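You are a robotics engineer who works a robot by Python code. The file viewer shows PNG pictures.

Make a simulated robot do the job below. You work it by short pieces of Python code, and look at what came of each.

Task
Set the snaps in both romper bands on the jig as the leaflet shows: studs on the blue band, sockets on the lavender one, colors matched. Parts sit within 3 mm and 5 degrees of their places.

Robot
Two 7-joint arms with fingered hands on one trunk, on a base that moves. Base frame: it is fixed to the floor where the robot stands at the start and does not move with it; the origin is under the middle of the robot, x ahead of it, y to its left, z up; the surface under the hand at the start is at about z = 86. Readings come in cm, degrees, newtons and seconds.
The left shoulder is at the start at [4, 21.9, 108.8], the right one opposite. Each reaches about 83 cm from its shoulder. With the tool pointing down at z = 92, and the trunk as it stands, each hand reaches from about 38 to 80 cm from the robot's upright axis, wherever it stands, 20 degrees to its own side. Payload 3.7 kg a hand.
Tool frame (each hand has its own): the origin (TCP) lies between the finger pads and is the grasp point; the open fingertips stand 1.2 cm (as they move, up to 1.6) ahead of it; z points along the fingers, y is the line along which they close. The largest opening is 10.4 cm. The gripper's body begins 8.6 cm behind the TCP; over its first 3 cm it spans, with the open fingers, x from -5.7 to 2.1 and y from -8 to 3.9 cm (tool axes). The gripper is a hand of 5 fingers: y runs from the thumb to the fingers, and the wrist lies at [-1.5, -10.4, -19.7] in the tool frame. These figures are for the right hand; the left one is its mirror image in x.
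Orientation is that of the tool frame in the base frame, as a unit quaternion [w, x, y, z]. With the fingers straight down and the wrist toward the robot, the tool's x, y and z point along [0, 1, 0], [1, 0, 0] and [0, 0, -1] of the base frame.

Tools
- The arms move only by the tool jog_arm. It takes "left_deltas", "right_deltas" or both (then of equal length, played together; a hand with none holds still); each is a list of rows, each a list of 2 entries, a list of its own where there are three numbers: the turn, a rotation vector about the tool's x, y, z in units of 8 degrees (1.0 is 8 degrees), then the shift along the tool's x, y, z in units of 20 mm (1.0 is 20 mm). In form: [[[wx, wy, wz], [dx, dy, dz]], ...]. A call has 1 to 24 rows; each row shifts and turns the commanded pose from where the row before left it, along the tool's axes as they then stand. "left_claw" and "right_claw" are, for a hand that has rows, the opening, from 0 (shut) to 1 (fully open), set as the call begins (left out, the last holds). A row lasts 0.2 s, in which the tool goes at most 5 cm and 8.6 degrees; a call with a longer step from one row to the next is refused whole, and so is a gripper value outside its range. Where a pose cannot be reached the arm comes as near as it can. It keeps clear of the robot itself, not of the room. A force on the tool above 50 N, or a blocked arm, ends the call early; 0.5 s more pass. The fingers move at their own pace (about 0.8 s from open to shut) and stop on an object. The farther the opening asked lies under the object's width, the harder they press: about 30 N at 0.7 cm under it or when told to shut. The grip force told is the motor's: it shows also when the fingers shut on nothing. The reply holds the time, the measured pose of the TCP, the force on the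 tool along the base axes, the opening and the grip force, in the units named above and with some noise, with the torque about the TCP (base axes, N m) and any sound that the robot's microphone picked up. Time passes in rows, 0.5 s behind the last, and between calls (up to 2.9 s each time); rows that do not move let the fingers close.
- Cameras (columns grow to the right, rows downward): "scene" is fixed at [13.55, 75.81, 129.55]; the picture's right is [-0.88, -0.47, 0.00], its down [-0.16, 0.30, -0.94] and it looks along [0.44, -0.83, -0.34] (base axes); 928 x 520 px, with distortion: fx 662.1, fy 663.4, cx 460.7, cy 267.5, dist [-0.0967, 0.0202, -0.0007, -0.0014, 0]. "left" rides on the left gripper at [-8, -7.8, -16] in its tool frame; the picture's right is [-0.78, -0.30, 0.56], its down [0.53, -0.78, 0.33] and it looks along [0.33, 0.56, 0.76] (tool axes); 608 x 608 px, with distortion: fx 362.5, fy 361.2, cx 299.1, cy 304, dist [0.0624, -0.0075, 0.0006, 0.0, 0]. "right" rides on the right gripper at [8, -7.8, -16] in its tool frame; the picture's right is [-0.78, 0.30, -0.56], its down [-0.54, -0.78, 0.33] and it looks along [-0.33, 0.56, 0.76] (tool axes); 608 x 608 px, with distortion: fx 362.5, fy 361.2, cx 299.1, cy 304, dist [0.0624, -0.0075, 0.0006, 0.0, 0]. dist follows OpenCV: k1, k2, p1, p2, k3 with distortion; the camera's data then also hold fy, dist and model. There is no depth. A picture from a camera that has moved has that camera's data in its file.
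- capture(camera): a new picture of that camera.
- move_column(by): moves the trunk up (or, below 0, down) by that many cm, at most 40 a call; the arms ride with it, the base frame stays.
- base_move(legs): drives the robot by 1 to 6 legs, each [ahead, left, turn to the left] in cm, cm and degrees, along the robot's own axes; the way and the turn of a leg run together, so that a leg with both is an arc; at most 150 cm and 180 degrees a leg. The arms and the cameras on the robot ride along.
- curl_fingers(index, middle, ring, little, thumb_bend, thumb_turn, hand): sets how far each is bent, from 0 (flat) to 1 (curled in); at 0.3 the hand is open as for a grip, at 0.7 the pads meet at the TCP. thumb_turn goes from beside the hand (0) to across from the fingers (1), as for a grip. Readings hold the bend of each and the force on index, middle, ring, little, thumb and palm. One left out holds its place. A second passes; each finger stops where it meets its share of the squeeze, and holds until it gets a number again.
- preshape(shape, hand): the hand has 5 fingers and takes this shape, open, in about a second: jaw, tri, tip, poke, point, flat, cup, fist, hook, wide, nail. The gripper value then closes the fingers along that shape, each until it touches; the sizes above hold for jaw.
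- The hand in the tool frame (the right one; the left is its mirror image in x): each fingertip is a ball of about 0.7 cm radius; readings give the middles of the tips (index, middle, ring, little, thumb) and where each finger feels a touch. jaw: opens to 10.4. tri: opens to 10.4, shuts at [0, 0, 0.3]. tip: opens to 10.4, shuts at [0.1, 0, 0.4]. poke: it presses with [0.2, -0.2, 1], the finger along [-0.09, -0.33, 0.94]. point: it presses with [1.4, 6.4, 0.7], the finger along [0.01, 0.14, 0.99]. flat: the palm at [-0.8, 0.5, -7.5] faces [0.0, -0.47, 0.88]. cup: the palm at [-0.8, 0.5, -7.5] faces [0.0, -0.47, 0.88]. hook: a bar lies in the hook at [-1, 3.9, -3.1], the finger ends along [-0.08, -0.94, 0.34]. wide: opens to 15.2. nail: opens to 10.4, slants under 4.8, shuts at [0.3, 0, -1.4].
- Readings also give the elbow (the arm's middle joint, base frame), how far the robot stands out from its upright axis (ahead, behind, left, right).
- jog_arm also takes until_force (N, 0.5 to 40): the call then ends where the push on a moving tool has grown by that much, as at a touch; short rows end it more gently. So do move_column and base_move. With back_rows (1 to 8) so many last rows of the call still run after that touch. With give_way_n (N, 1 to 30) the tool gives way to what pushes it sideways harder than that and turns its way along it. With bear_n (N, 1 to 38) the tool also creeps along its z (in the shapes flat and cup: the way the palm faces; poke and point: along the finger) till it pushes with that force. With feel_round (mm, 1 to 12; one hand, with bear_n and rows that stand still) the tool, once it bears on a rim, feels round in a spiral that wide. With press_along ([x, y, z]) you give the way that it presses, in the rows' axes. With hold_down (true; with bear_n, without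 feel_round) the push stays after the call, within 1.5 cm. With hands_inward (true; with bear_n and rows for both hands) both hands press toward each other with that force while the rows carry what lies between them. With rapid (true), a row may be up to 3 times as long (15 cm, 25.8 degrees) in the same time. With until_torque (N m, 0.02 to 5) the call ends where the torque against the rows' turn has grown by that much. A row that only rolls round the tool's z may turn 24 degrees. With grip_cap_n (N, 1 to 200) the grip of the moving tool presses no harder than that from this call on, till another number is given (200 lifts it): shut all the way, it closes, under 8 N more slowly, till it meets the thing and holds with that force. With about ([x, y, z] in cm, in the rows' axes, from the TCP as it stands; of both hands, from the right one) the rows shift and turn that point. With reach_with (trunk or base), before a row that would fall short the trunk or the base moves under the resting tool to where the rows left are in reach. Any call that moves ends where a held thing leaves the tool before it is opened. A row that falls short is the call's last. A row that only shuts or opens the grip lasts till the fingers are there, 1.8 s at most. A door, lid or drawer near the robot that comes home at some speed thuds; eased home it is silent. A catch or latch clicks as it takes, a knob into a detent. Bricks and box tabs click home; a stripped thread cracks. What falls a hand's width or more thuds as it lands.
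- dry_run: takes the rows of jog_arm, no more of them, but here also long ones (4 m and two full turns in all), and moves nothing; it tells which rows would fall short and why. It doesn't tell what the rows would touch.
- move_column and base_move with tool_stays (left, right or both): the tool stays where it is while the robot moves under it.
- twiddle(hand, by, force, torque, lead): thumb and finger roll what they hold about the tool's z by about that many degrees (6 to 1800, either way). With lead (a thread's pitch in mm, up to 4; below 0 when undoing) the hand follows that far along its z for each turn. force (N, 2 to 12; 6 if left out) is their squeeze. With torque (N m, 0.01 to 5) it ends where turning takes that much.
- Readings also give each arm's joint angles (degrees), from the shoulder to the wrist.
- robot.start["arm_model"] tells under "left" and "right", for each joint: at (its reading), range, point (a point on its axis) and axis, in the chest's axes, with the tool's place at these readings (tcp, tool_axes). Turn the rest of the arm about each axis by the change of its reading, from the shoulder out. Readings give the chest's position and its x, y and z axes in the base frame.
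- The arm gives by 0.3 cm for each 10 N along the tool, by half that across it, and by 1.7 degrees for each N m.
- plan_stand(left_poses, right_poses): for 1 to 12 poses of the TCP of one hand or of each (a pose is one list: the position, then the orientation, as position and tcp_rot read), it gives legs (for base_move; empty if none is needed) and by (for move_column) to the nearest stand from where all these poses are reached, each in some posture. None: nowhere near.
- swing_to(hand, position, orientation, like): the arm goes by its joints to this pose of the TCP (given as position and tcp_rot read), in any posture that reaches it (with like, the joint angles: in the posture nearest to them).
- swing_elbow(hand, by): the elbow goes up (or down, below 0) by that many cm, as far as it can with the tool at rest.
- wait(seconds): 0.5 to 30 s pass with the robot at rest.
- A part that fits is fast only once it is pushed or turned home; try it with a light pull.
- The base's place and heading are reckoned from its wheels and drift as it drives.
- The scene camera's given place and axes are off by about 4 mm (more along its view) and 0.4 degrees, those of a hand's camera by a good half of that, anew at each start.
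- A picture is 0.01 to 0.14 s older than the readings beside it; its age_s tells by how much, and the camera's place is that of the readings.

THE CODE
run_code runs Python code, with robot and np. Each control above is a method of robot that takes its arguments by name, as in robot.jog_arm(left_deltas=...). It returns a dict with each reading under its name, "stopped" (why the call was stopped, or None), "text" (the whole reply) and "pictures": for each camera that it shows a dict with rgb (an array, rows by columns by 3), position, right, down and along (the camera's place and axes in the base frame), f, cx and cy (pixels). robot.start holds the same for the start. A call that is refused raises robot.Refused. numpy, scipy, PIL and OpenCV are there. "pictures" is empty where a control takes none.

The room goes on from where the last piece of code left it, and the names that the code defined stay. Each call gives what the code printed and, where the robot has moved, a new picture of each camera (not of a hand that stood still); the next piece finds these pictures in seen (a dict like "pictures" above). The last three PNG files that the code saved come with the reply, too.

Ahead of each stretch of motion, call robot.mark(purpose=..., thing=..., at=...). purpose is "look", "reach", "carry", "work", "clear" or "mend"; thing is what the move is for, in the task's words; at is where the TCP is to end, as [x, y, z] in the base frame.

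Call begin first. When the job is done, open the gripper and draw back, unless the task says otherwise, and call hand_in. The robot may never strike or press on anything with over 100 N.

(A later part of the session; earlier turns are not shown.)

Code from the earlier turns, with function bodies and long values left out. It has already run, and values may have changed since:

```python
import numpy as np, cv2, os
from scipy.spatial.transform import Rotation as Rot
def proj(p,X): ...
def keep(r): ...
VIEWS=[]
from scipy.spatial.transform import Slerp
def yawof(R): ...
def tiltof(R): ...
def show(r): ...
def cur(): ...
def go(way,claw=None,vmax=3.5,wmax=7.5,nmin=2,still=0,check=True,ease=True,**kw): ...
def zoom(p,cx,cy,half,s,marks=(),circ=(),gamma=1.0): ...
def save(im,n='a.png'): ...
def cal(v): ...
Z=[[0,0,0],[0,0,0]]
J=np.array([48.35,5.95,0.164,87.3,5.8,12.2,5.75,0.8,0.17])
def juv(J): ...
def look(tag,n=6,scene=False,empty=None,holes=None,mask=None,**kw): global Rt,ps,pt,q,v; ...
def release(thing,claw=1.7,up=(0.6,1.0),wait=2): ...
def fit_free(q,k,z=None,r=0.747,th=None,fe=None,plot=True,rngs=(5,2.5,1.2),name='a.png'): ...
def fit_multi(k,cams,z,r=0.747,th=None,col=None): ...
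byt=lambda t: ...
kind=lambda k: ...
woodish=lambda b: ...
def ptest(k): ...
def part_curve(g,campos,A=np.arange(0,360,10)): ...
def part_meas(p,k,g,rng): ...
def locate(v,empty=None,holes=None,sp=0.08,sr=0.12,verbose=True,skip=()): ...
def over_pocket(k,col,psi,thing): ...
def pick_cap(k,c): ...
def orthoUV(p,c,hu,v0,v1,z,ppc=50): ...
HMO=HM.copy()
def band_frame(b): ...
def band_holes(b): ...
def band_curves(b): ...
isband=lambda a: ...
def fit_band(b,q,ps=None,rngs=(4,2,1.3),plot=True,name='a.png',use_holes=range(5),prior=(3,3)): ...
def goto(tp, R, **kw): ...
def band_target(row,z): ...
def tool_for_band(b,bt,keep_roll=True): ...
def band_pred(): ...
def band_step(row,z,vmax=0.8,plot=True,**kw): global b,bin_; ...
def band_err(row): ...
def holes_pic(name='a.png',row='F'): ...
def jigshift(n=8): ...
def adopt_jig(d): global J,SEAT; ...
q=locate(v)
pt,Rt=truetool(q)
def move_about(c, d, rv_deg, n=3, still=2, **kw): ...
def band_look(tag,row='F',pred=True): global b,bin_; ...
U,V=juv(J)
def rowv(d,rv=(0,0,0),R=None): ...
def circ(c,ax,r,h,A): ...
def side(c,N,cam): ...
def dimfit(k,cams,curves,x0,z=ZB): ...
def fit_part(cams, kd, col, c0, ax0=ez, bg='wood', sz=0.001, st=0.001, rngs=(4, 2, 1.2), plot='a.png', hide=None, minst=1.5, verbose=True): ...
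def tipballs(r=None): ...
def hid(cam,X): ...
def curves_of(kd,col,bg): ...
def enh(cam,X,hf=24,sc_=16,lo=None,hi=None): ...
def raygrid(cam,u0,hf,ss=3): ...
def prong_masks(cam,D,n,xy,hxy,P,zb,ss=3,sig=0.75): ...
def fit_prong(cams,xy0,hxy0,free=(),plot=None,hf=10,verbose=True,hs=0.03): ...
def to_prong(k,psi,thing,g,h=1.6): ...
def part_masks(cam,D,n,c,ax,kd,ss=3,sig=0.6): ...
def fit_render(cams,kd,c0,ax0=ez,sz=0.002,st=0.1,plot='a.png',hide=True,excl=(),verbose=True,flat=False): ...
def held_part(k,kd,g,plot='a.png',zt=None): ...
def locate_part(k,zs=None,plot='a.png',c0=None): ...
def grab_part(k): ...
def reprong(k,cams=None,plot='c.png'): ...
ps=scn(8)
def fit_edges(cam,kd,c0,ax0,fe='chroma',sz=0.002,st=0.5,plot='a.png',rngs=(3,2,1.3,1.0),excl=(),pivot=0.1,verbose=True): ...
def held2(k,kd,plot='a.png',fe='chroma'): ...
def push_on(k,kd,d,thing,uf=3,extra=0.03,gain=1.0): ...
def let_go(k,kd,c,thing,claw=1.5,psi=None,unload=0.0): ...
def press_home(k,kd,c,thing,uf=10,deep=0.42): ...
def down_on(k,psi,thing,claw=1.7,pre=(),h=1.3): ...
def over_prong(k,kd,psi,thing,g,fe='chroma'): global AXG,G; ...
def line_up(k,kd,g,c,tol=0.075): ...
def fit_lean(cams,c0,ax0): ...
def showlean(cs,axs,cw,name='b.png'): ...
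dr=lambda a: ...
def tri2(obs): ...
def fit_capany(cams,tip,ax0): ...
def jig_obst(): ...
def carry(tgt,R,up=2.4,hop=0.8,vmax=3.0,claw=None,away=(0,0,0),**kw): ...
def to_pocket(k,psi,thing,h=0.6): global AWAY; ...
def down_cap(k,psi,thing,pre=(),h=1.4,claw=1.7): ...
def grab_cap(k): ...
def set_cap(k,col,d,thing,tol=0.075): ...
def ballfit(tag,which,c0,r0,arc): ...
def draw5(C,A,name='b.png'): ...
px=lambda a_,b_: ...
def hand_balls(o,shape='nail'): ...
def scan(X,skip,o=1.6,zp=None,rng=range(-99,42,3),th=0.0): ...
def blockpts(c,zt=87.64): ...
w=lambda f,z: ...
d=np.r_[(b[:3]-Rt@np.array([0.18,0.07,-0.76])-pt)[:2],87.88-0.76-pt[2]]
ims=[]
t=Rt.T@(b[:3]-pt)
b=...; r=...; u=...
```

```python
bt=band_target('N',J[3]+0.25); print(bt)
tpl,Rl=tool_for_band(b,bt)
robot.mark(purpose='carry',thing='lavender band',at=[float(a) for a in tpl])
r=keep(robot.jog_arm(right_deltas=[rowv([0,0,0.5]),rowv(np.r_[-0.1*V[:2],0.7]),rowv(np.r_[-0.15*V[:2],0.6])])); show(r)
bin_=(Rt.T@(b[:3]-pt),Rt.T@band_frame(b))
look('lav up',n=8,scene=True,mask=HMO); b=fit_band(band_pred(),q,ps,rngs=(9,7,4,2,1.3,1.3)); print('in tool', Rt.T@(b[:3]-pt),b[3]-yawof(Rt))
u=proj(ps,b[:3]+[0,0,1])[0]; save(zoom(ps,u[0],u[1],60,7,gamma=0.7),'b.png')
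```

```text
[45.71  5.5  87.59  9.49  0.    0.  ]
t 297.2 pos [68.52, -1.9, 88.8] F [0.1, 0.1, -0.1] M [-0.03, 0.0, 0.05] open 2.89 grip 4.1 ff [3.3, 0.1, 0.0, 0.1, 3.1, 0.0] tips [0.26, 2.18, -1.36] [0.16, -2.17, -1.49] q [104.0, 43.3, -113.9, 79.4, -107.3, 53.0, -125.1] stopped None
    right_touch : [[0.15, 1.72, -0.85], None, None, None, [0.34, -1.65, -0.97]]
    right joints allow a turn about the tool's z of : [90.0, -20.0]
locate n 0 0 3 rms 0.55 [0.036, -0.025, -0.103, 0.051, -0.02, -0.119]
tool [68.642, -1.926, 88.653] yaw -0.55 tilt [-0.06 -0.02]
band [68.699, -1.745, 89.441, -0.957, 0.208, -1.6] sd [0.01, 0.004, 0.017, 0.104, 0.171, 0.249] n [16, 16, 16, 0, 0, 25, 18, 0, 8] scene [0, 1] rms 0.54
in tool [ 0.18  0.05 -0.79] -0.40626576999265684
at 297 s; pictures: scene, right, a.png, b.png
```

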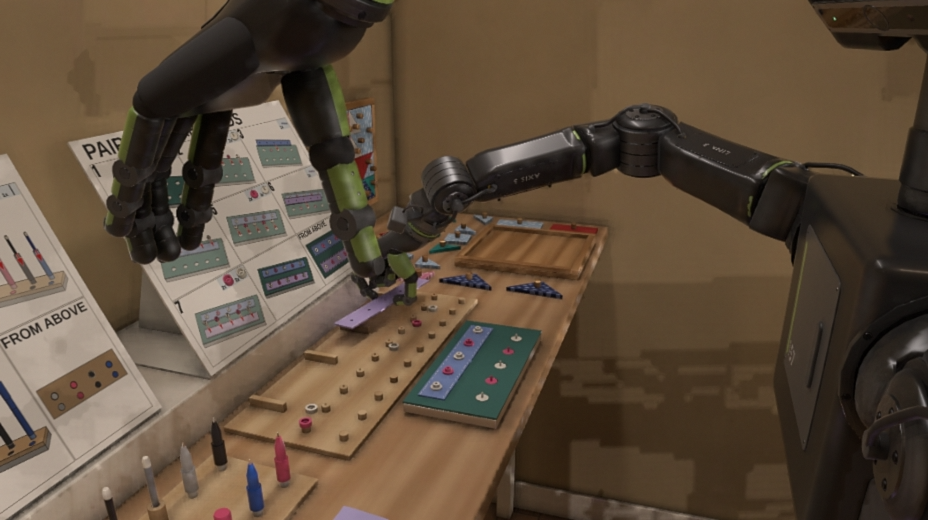

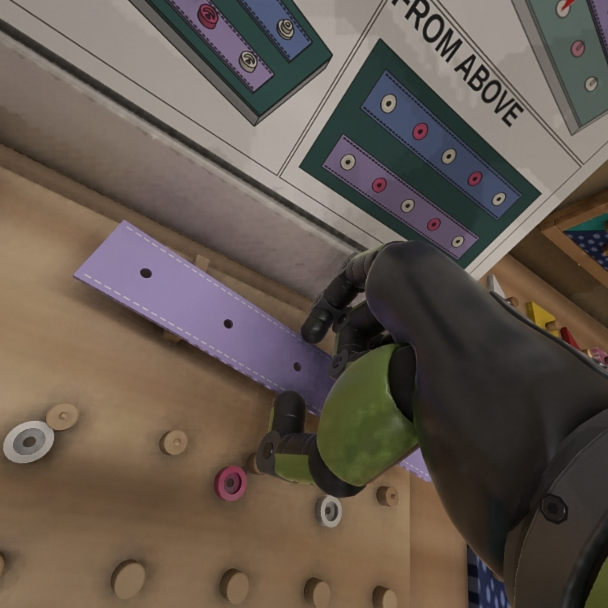

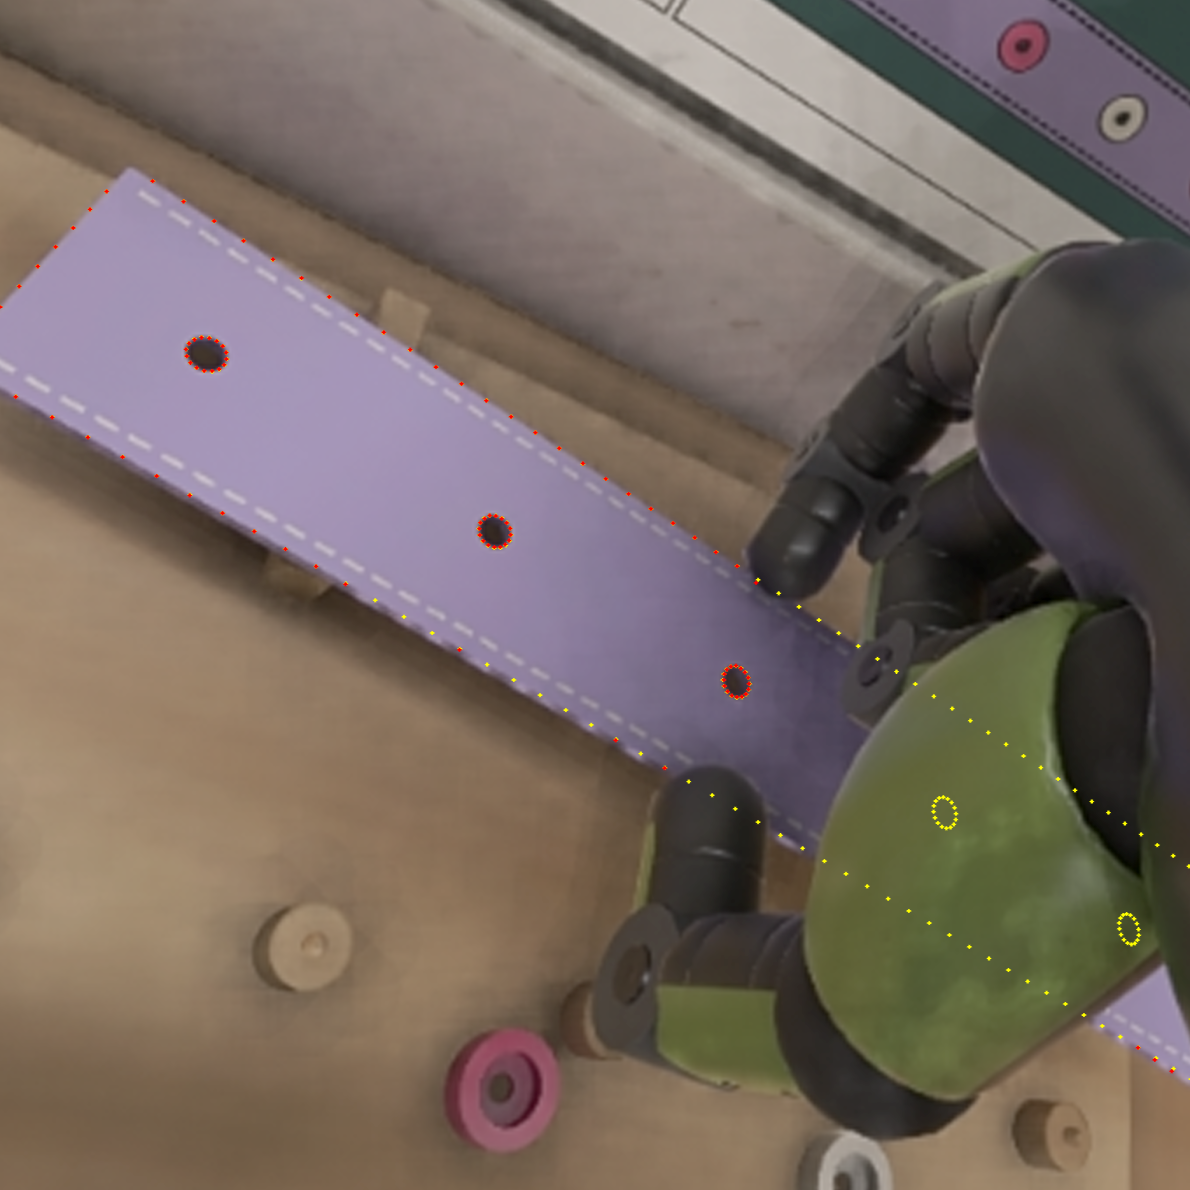

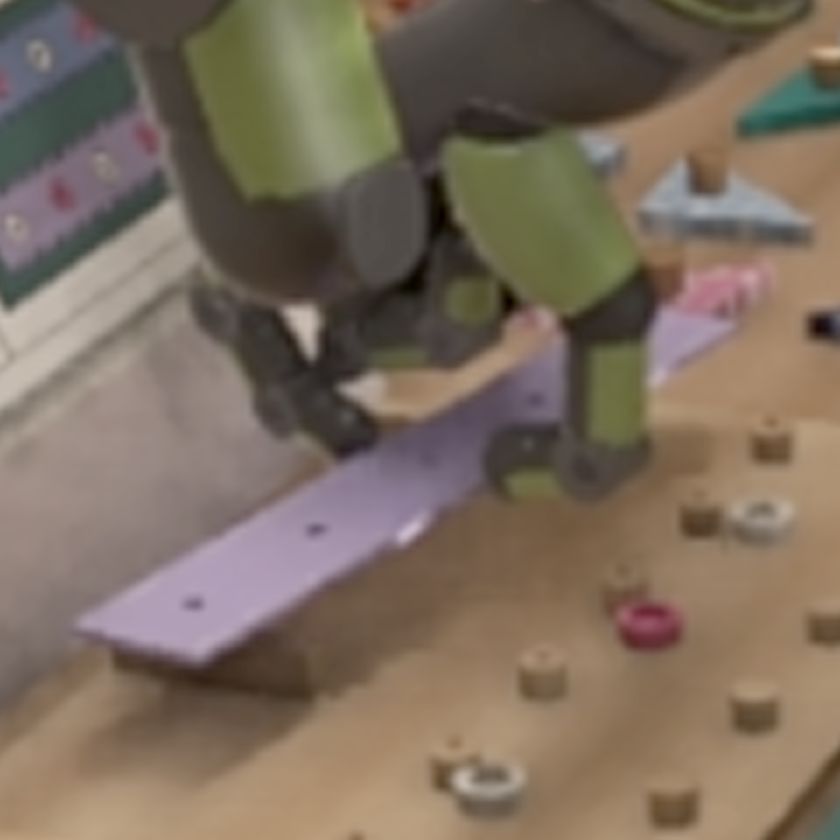

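```python
tp,R=tool_for_band(b,band_target('N',89.8)); print(tp,yawof(R),tiltof(R))
p,Rc=cur(); t1=p+(tp-pt); R1=R@Rt.T@Rc; sl=Slerp([0,1],Rot.from_matrix([Rc,R1])); e=(t1-p)*[1,1,0]; e/=np.linalg.norm(e)
bin_=(Rt.T@(b[:3]-pt),Rt.T@band_frame(b))
r=go([(p+e*2.0+[0,0,0.9],sl(0.05).as_matrix()),(np.r_[(t1-e*2.0)[:2],p[2]+0.9],sl(0.95).as_matrix()),(t1,R1)],vmax=2.8)
look('lav over jig',n=8,scene=True,mask=HMO,sp=0.15,sr=0.3); b=fit_band(band_pred(),q,ps,rngs=(9,7,4,2,1.3,1.3)); E=band_err('N'); holes_pic('b.png',row='N')
```

```text
[45.69  5.32 89.01] 9.893289532538654 [-0.09  0.17]
t 299.6 pos [45.62, 5.58, 89.23] F [0.3, -0.4, 0.0] M [0.0, 0.02, 0.06] open 2.72 grip 4.0 ff [4.6, 0.0, 0.1, 0.0, 3.3, 0.0] tips [0.26, 2.0, -1.42] [0.16, -2.17, -1.49] q [112.2, 54.6, -115.2, 133.5, -123.2, 69.9, -94.3] stopped None
    right_touch : [[0.12, 1.72, -0.9], None, None, None, [0.25, -1.69, -0.89]]
    right joints allow a turn about the tool's z of : [300.0, -50.0]
locate n 54 0 2 rms 0.49 [-0.081, -0.124, -0.109, 0.192, 0.064, -0.108]
tool [45.648, 5.416, 89.214] yaw 9.93 tilt [-0.3 -0. ]
band [45.678, 5.682, 89.883, 9.212, 7.472, -0.314] sd [0.015, 0.006, 0.026, 0.129, 0.233, 0.273] n [16, 16, 16, 0, 0, 24, 19, 0, 8] scene [0, 1] rms 0.66
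hole - prong (along, across, underside over jig):
 [[-0.14 -0.12 -0.15 -0.19 -0.31]
 [ 0.07 -0.02 -0.01 -0.05 -0.01]
 [ 1.2   1.75  2.29  2.84  3.38]] 
band in tool [ 0.26  0.07 -0.67] -0.71
at 300 s; pictures: scene, right, a.png, b.png
```

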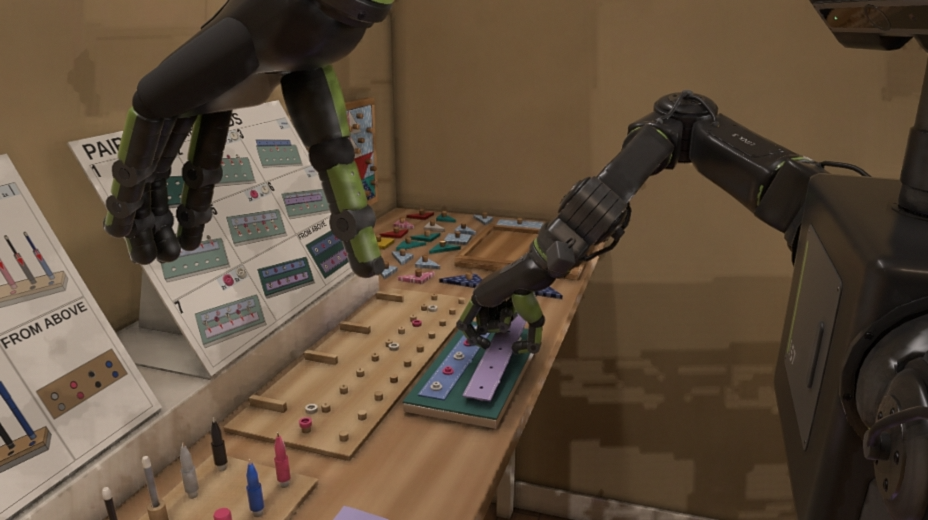

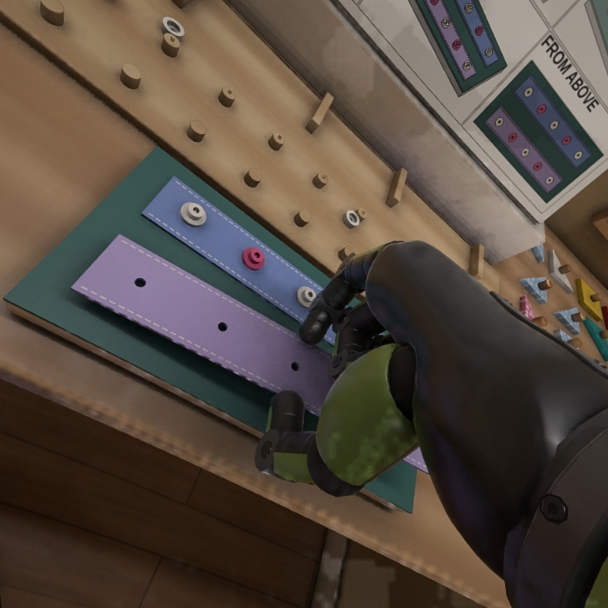

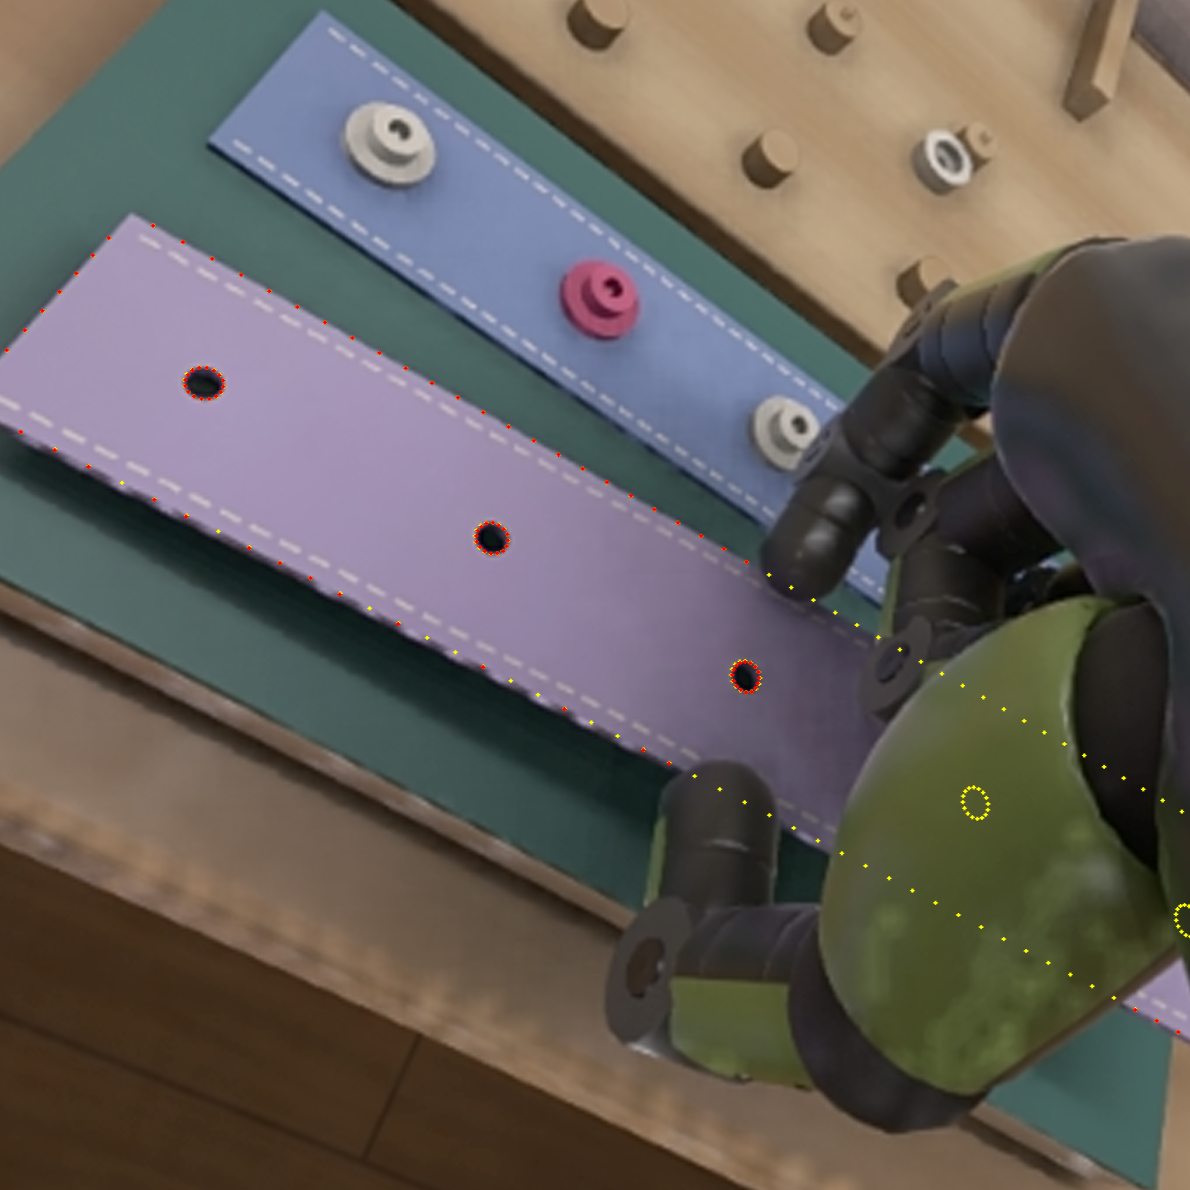

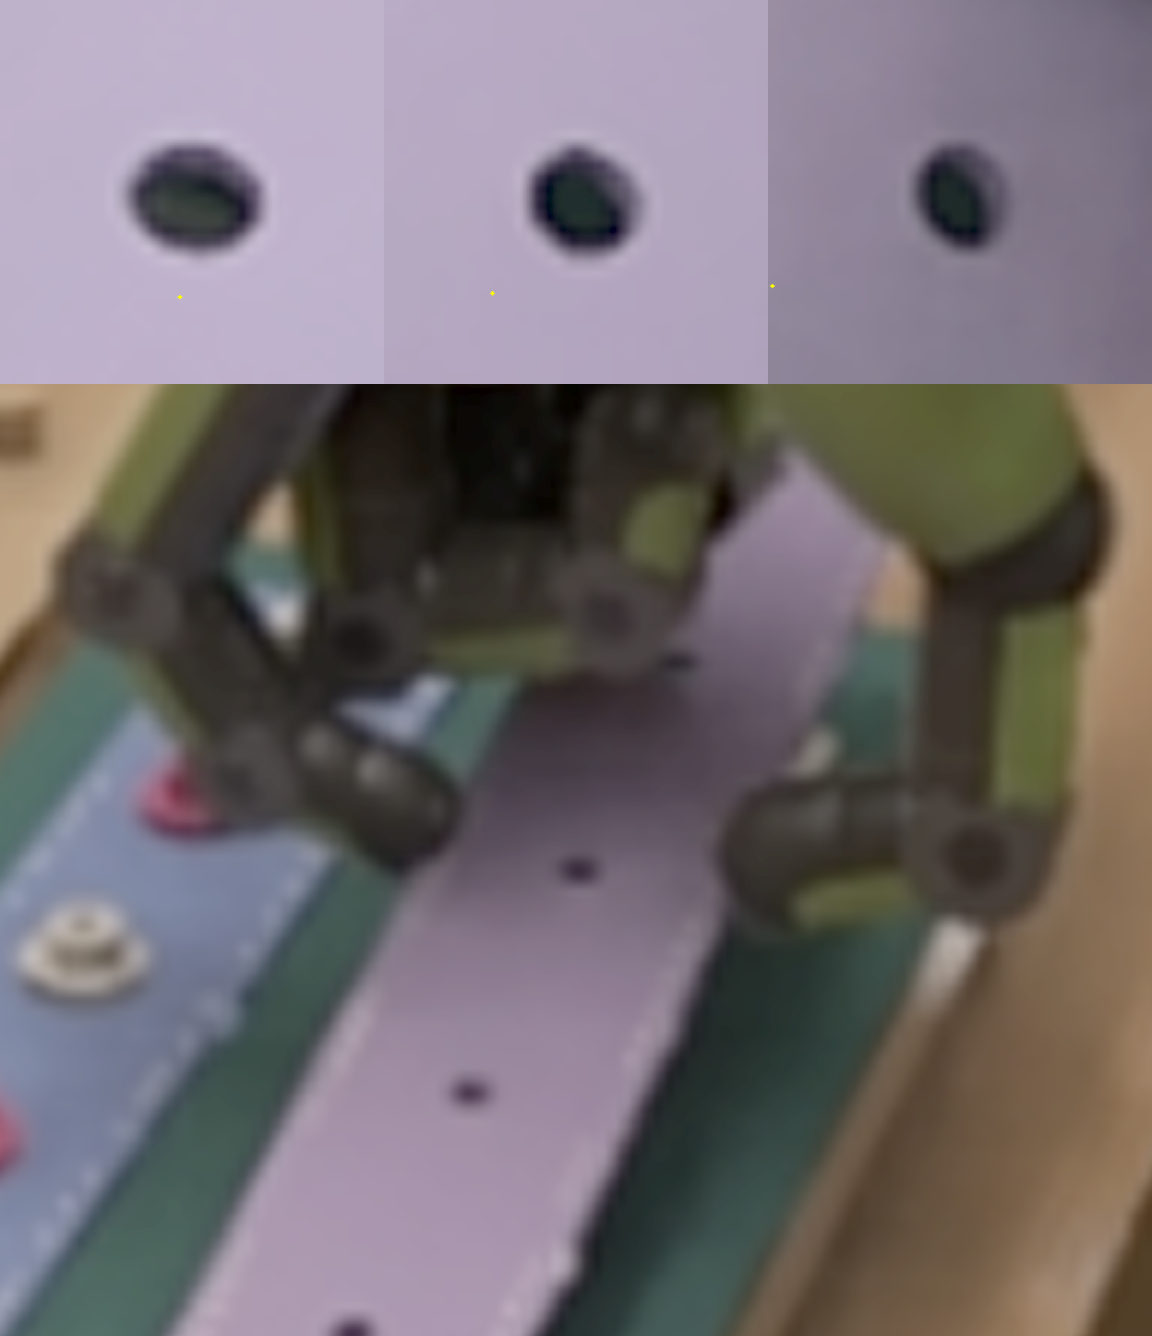

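```python
r=band_step('N',88.68,vmax=0.5,grip_cap_n=2.5); holes_pic('b.png',row='N')
```

```text
t 301.0 pos [45.73, 5.23, 87.94] F [-0.1, -0.1, 0.2] M [0.0, 0.03, 0.0] open 2.63 grip 2.5 ff [3.5, 0.1, 0.0, 0.0, 2.0, 0.0] tips [0.21, 1.97, -1.39] [0.2, -2.08, -1.43] q [110.1, 60.2, -116.8, 133.6, -126.2, 61.3, -93.9] stopped None
    right_touch : [[0.21, 1.92, -0.86], None, None, None, [-0.05, -1.46, -0.81]]
    right joints allow a turn about the tool's z of : [310.0, -40.0]
locate n 51 0 2 rms 0.62 [0.023, -0.164, -0.044, 0.115, -0.054, -0.076]
tool [45.744, 5.299, 87.827] yaw 9.91 tilt [-1.21  7.4 ]
band [45.919, 5.425, 88.551, 10.406, 1.076, -0.401] sd [0.016, 0.005, 0.027, 0.132, 0.234, 0.29] n [16, 16, 16, 0, 0, 24, 12, 0, 8] scene [0, 1] rms 0.61
hole - prong (along, across, underside over jig):
 [[0.08 0.14 0.15 0.14 0.05]
 [0.09 0.09 0.19 0.24 0.36]
 [0.8  0.88 0.96 1.04 1.12]] 
band in tool [ 0.19  0.2  -0.7 ] 0.5
at 301 s; pictures: scene, right, a.png, b.png
```

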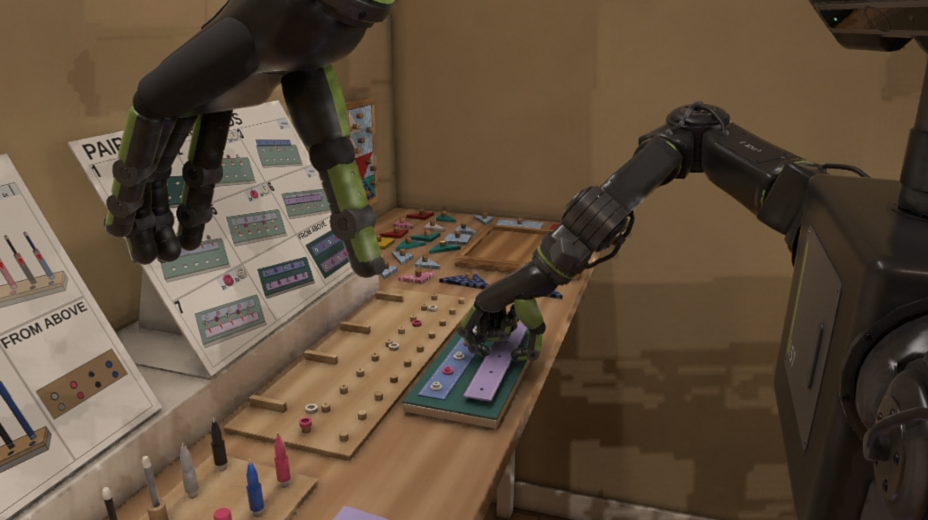

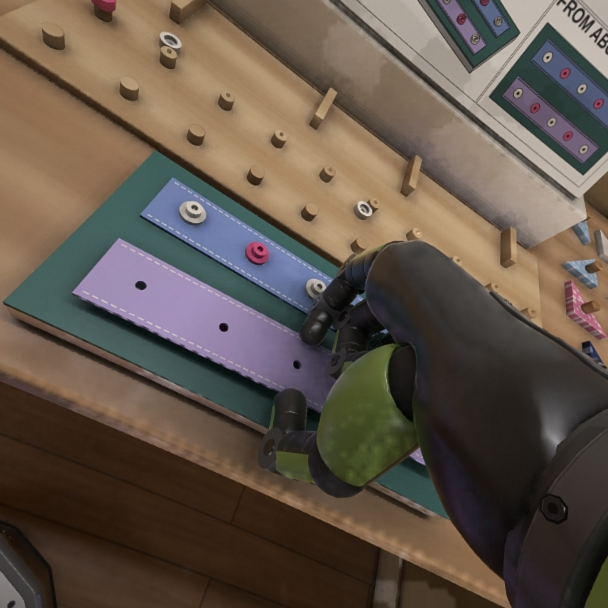

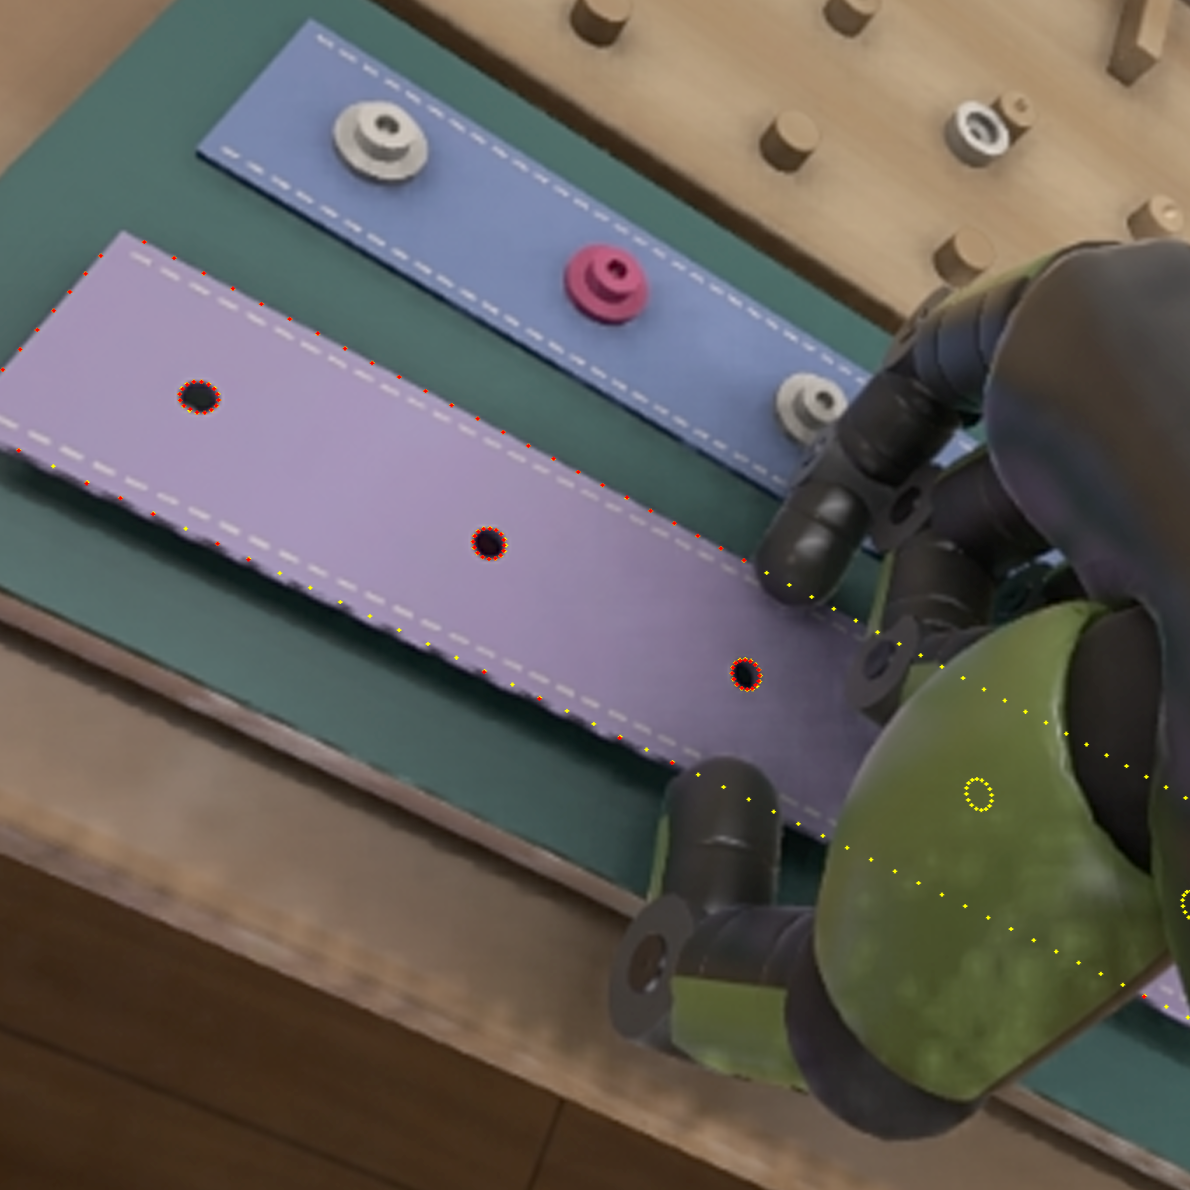

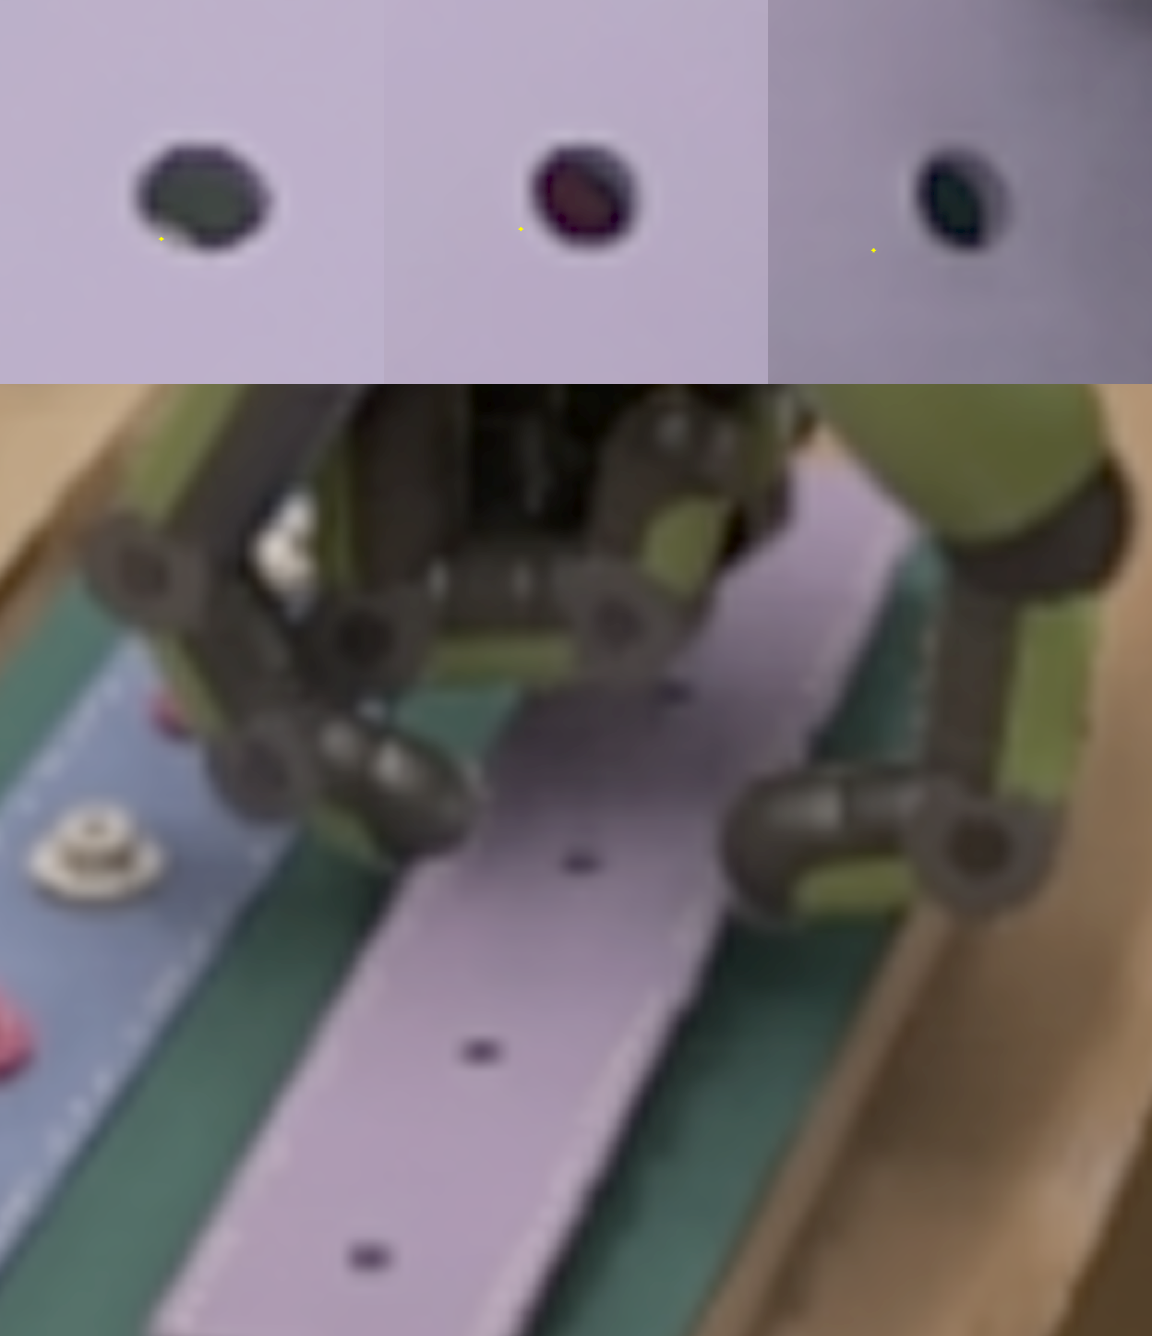

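```python
r=band_step('N',88.55,vmax=0.5); holes_pic('b.png',row='N')
```

```text
t 301.8 pos [45.48, 5.48, 87.93] F [-0.4, -0.1, -0.5] M [-0.04, 0.0, 0.0] open 2.62 grip 2.0 ff [3.7, 0.0, 0.1, 0.0, 2.1, 0.1] tips [0.21, 1.97, -1.39] [0.2, -2.08, -1.43] q [109.7, 60.8, -116.5, 134.3, -126.7, 61.0, -92.8] stopped None
    right_touch : [[0.25, 1.89, -0.87], None, None, None, [0.0, -1.5, -0.9]]
    right joints allow a turn about the tool's z of : [310.0, -40.0]
locate n 49 0 3 rms 0.44 [0.012, -0.088, 0.018, 0.106, -0.114, 0.063]
tool [45.421, 5.432, 87.867] yaw 9.37 tilt [-1.15  8.48]
band [45.6, 5.544, 88.589, 9.827, 0.003, -0.106] sd [0.015, 0.004, 0.025, 0.129, 0.229, 0.287] n [16, 16, 16, 0, 0, 24, 9, 0, 8] scene [0, 1] rms 0.55
hole - prong (along, across, underside over jig):
 [[-0.09 -0.03 -0.02 -0.03 -0.12]
 [-0.12 -0.16 -0.11 -0.1  -0.03]
 [ 1.    1.    1.    1.    1.  ]] 
band in tool [ 0.19  0.2  -0.7 ] 0.45
at 302 s; pictures: scene, right, a.png, b.png
```

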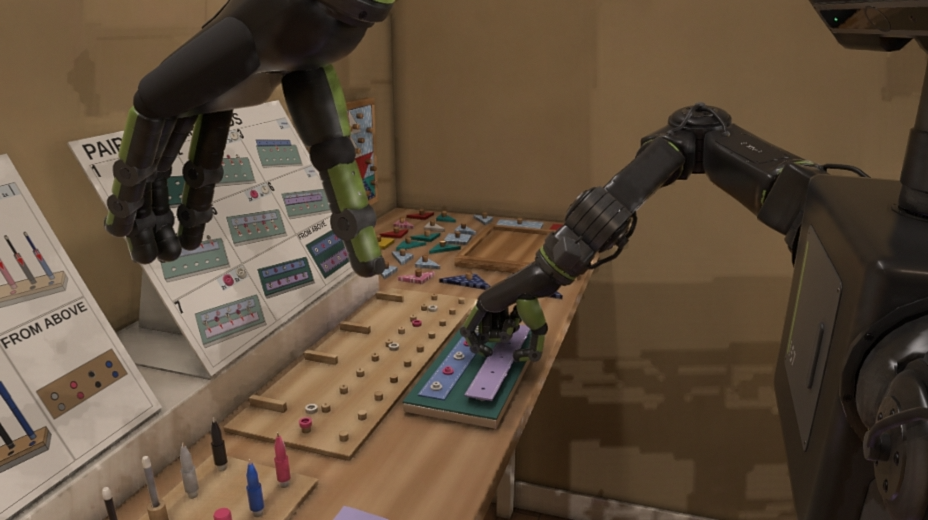

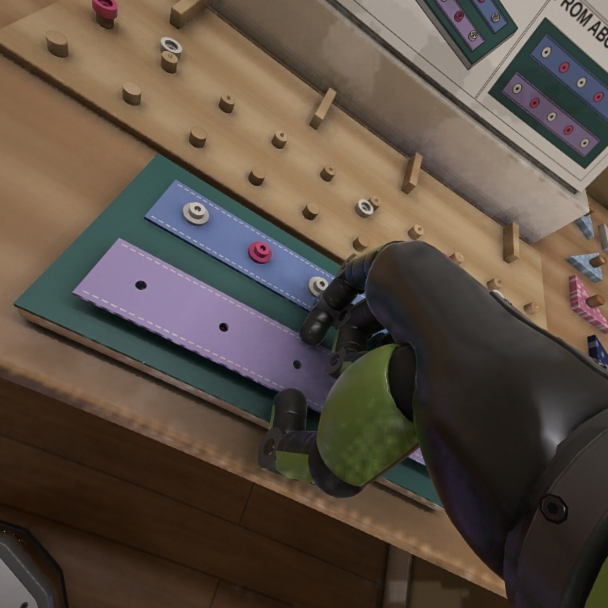

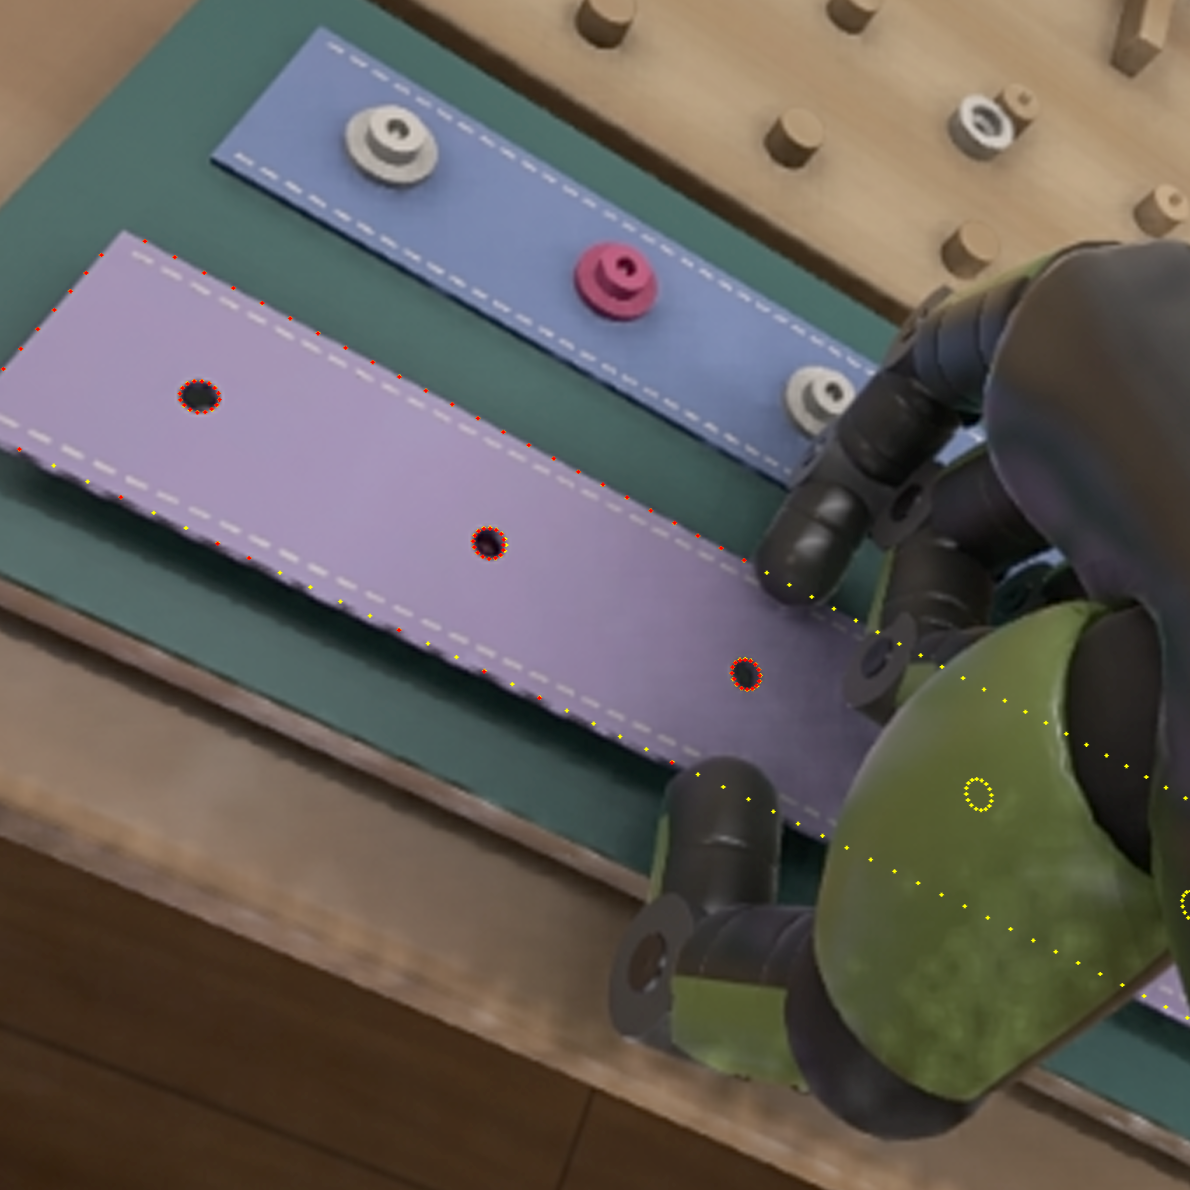

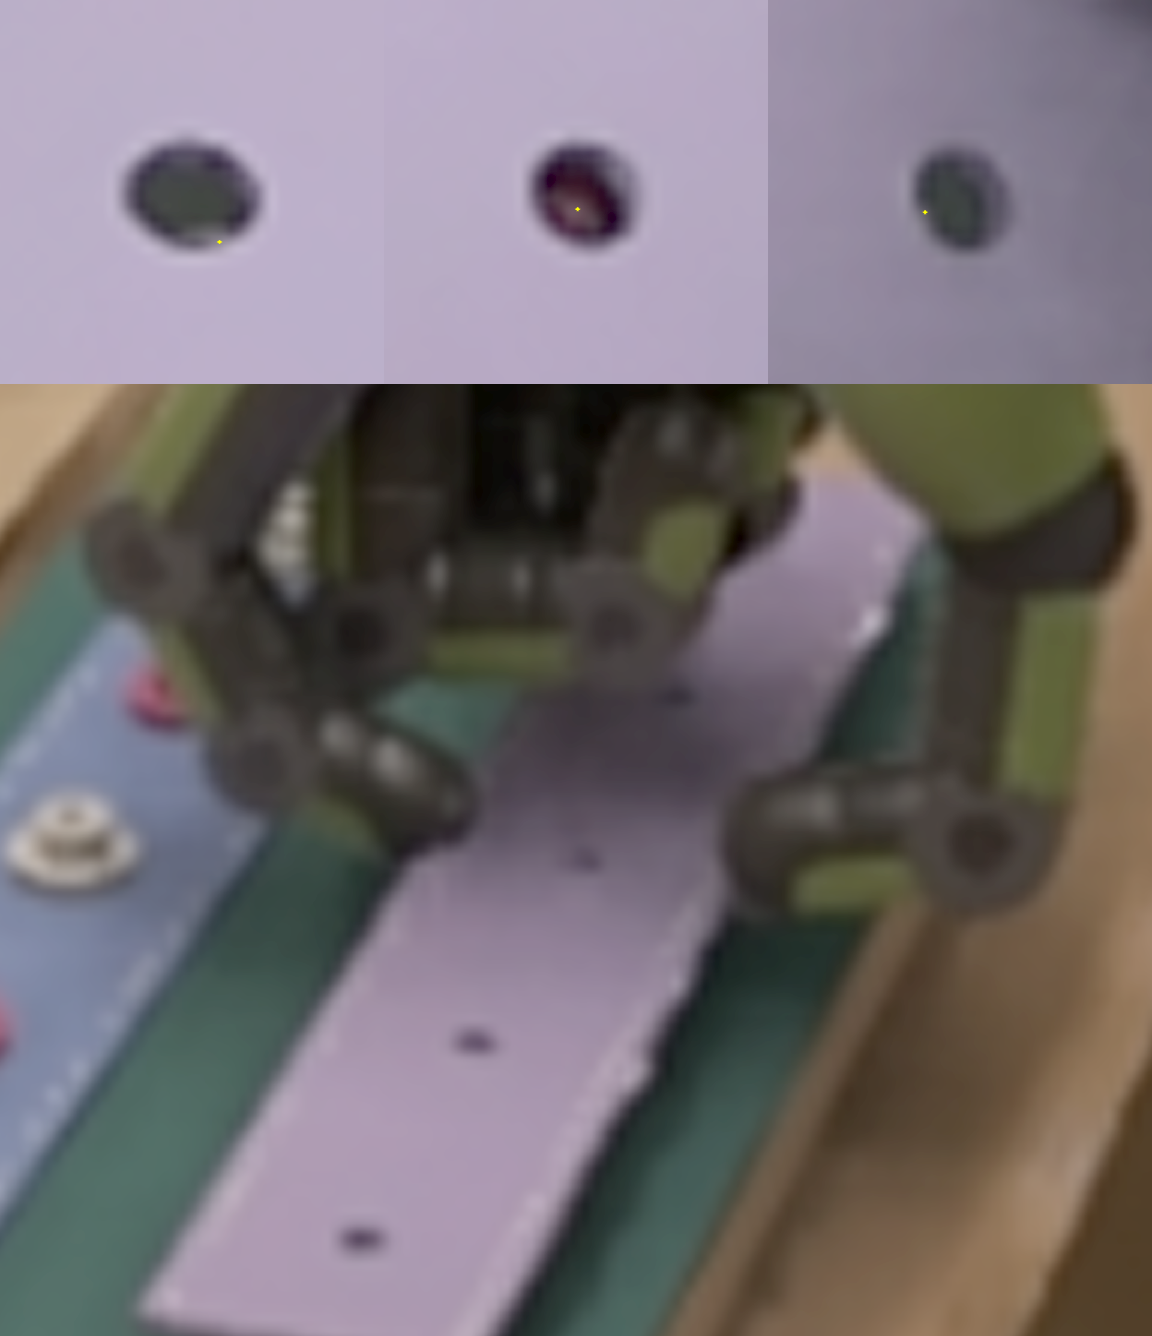

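```python
def band_move(row,z,gain=0.75,n=2,**kw):
    global b,bin_
    bin_=(Rt.T@(b[:3]-pt),Rt.T@band_frame(b))
    bt=band_target(row,z); bt[[0,1,3,4]]=b[[0,1,3,4]]+gain*(bt-b)[[0,1,3,4]]
    tp,R=tool_for_band(b,bt); r=goto(tp,R,vmax=0.5,wmax=2,nmin=n,**kw)
    look('band %s %.2f'%(row,z),n=8,scene=True,mask=HMO); b=fit_band(band_pred(),q,ps,rngs=(4,2,1.3,1.3),plot=False); band_err(row); holes_pic('b.png',row=row); return r
r=band_move('N',88.45)
```

```text
t 302.7 pos [45.6, 5.39, 87.88] F [-0.7, -0.7, -0.5] M [0.01, 0.01, 0.01] open 2.62 grip 2.5 ff [3.6, 0.1, 0.0, 0.1, 2.0, 0.1] tips [0.21, 1.97, -1.39] [0.2, -2.08, -1.43] q [109.5, 60.6, -116.5, 133.9, -126.9, 61.2, -92.3] stopped None
    right_touch : [[0.21, 1.81, -0.94], None, None, None, [-0.01, -1.43, -0.85]]
    right joints allow a turn about the tool's z of : [310.0, -40.0]
locate n 49 0 3 rms 0.51 [-0.038, -0.095, -0.086, 0.02, 0.028, -0.03]
tool [45.605, 5.394, 87.718] yaw 8.86 tilt [-1.23  8.51]
band [45.789, 5.504, 88.436, 9.326, -0.055, -0.201] sd [0.015, 0.004, 0.026, 0.119, 0.208, 0.275] n [16, 16, 16, 0, 0, 24, 17, 0, 8] scene [0, 1] rms 0.53
hole - prong (along, across, underside over jig):
 [[-0.02  0.04  0.05  0.04 -0.05]
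 [ 0.14  0.05  0.07  0.04  0.08]
 [ 0.85  0.85  0.84  0.84  0.84]] 
band in tool [ 0.19  0.2  -0.7 ] 0.47
at 303 s; pictures: scene, b.png
```

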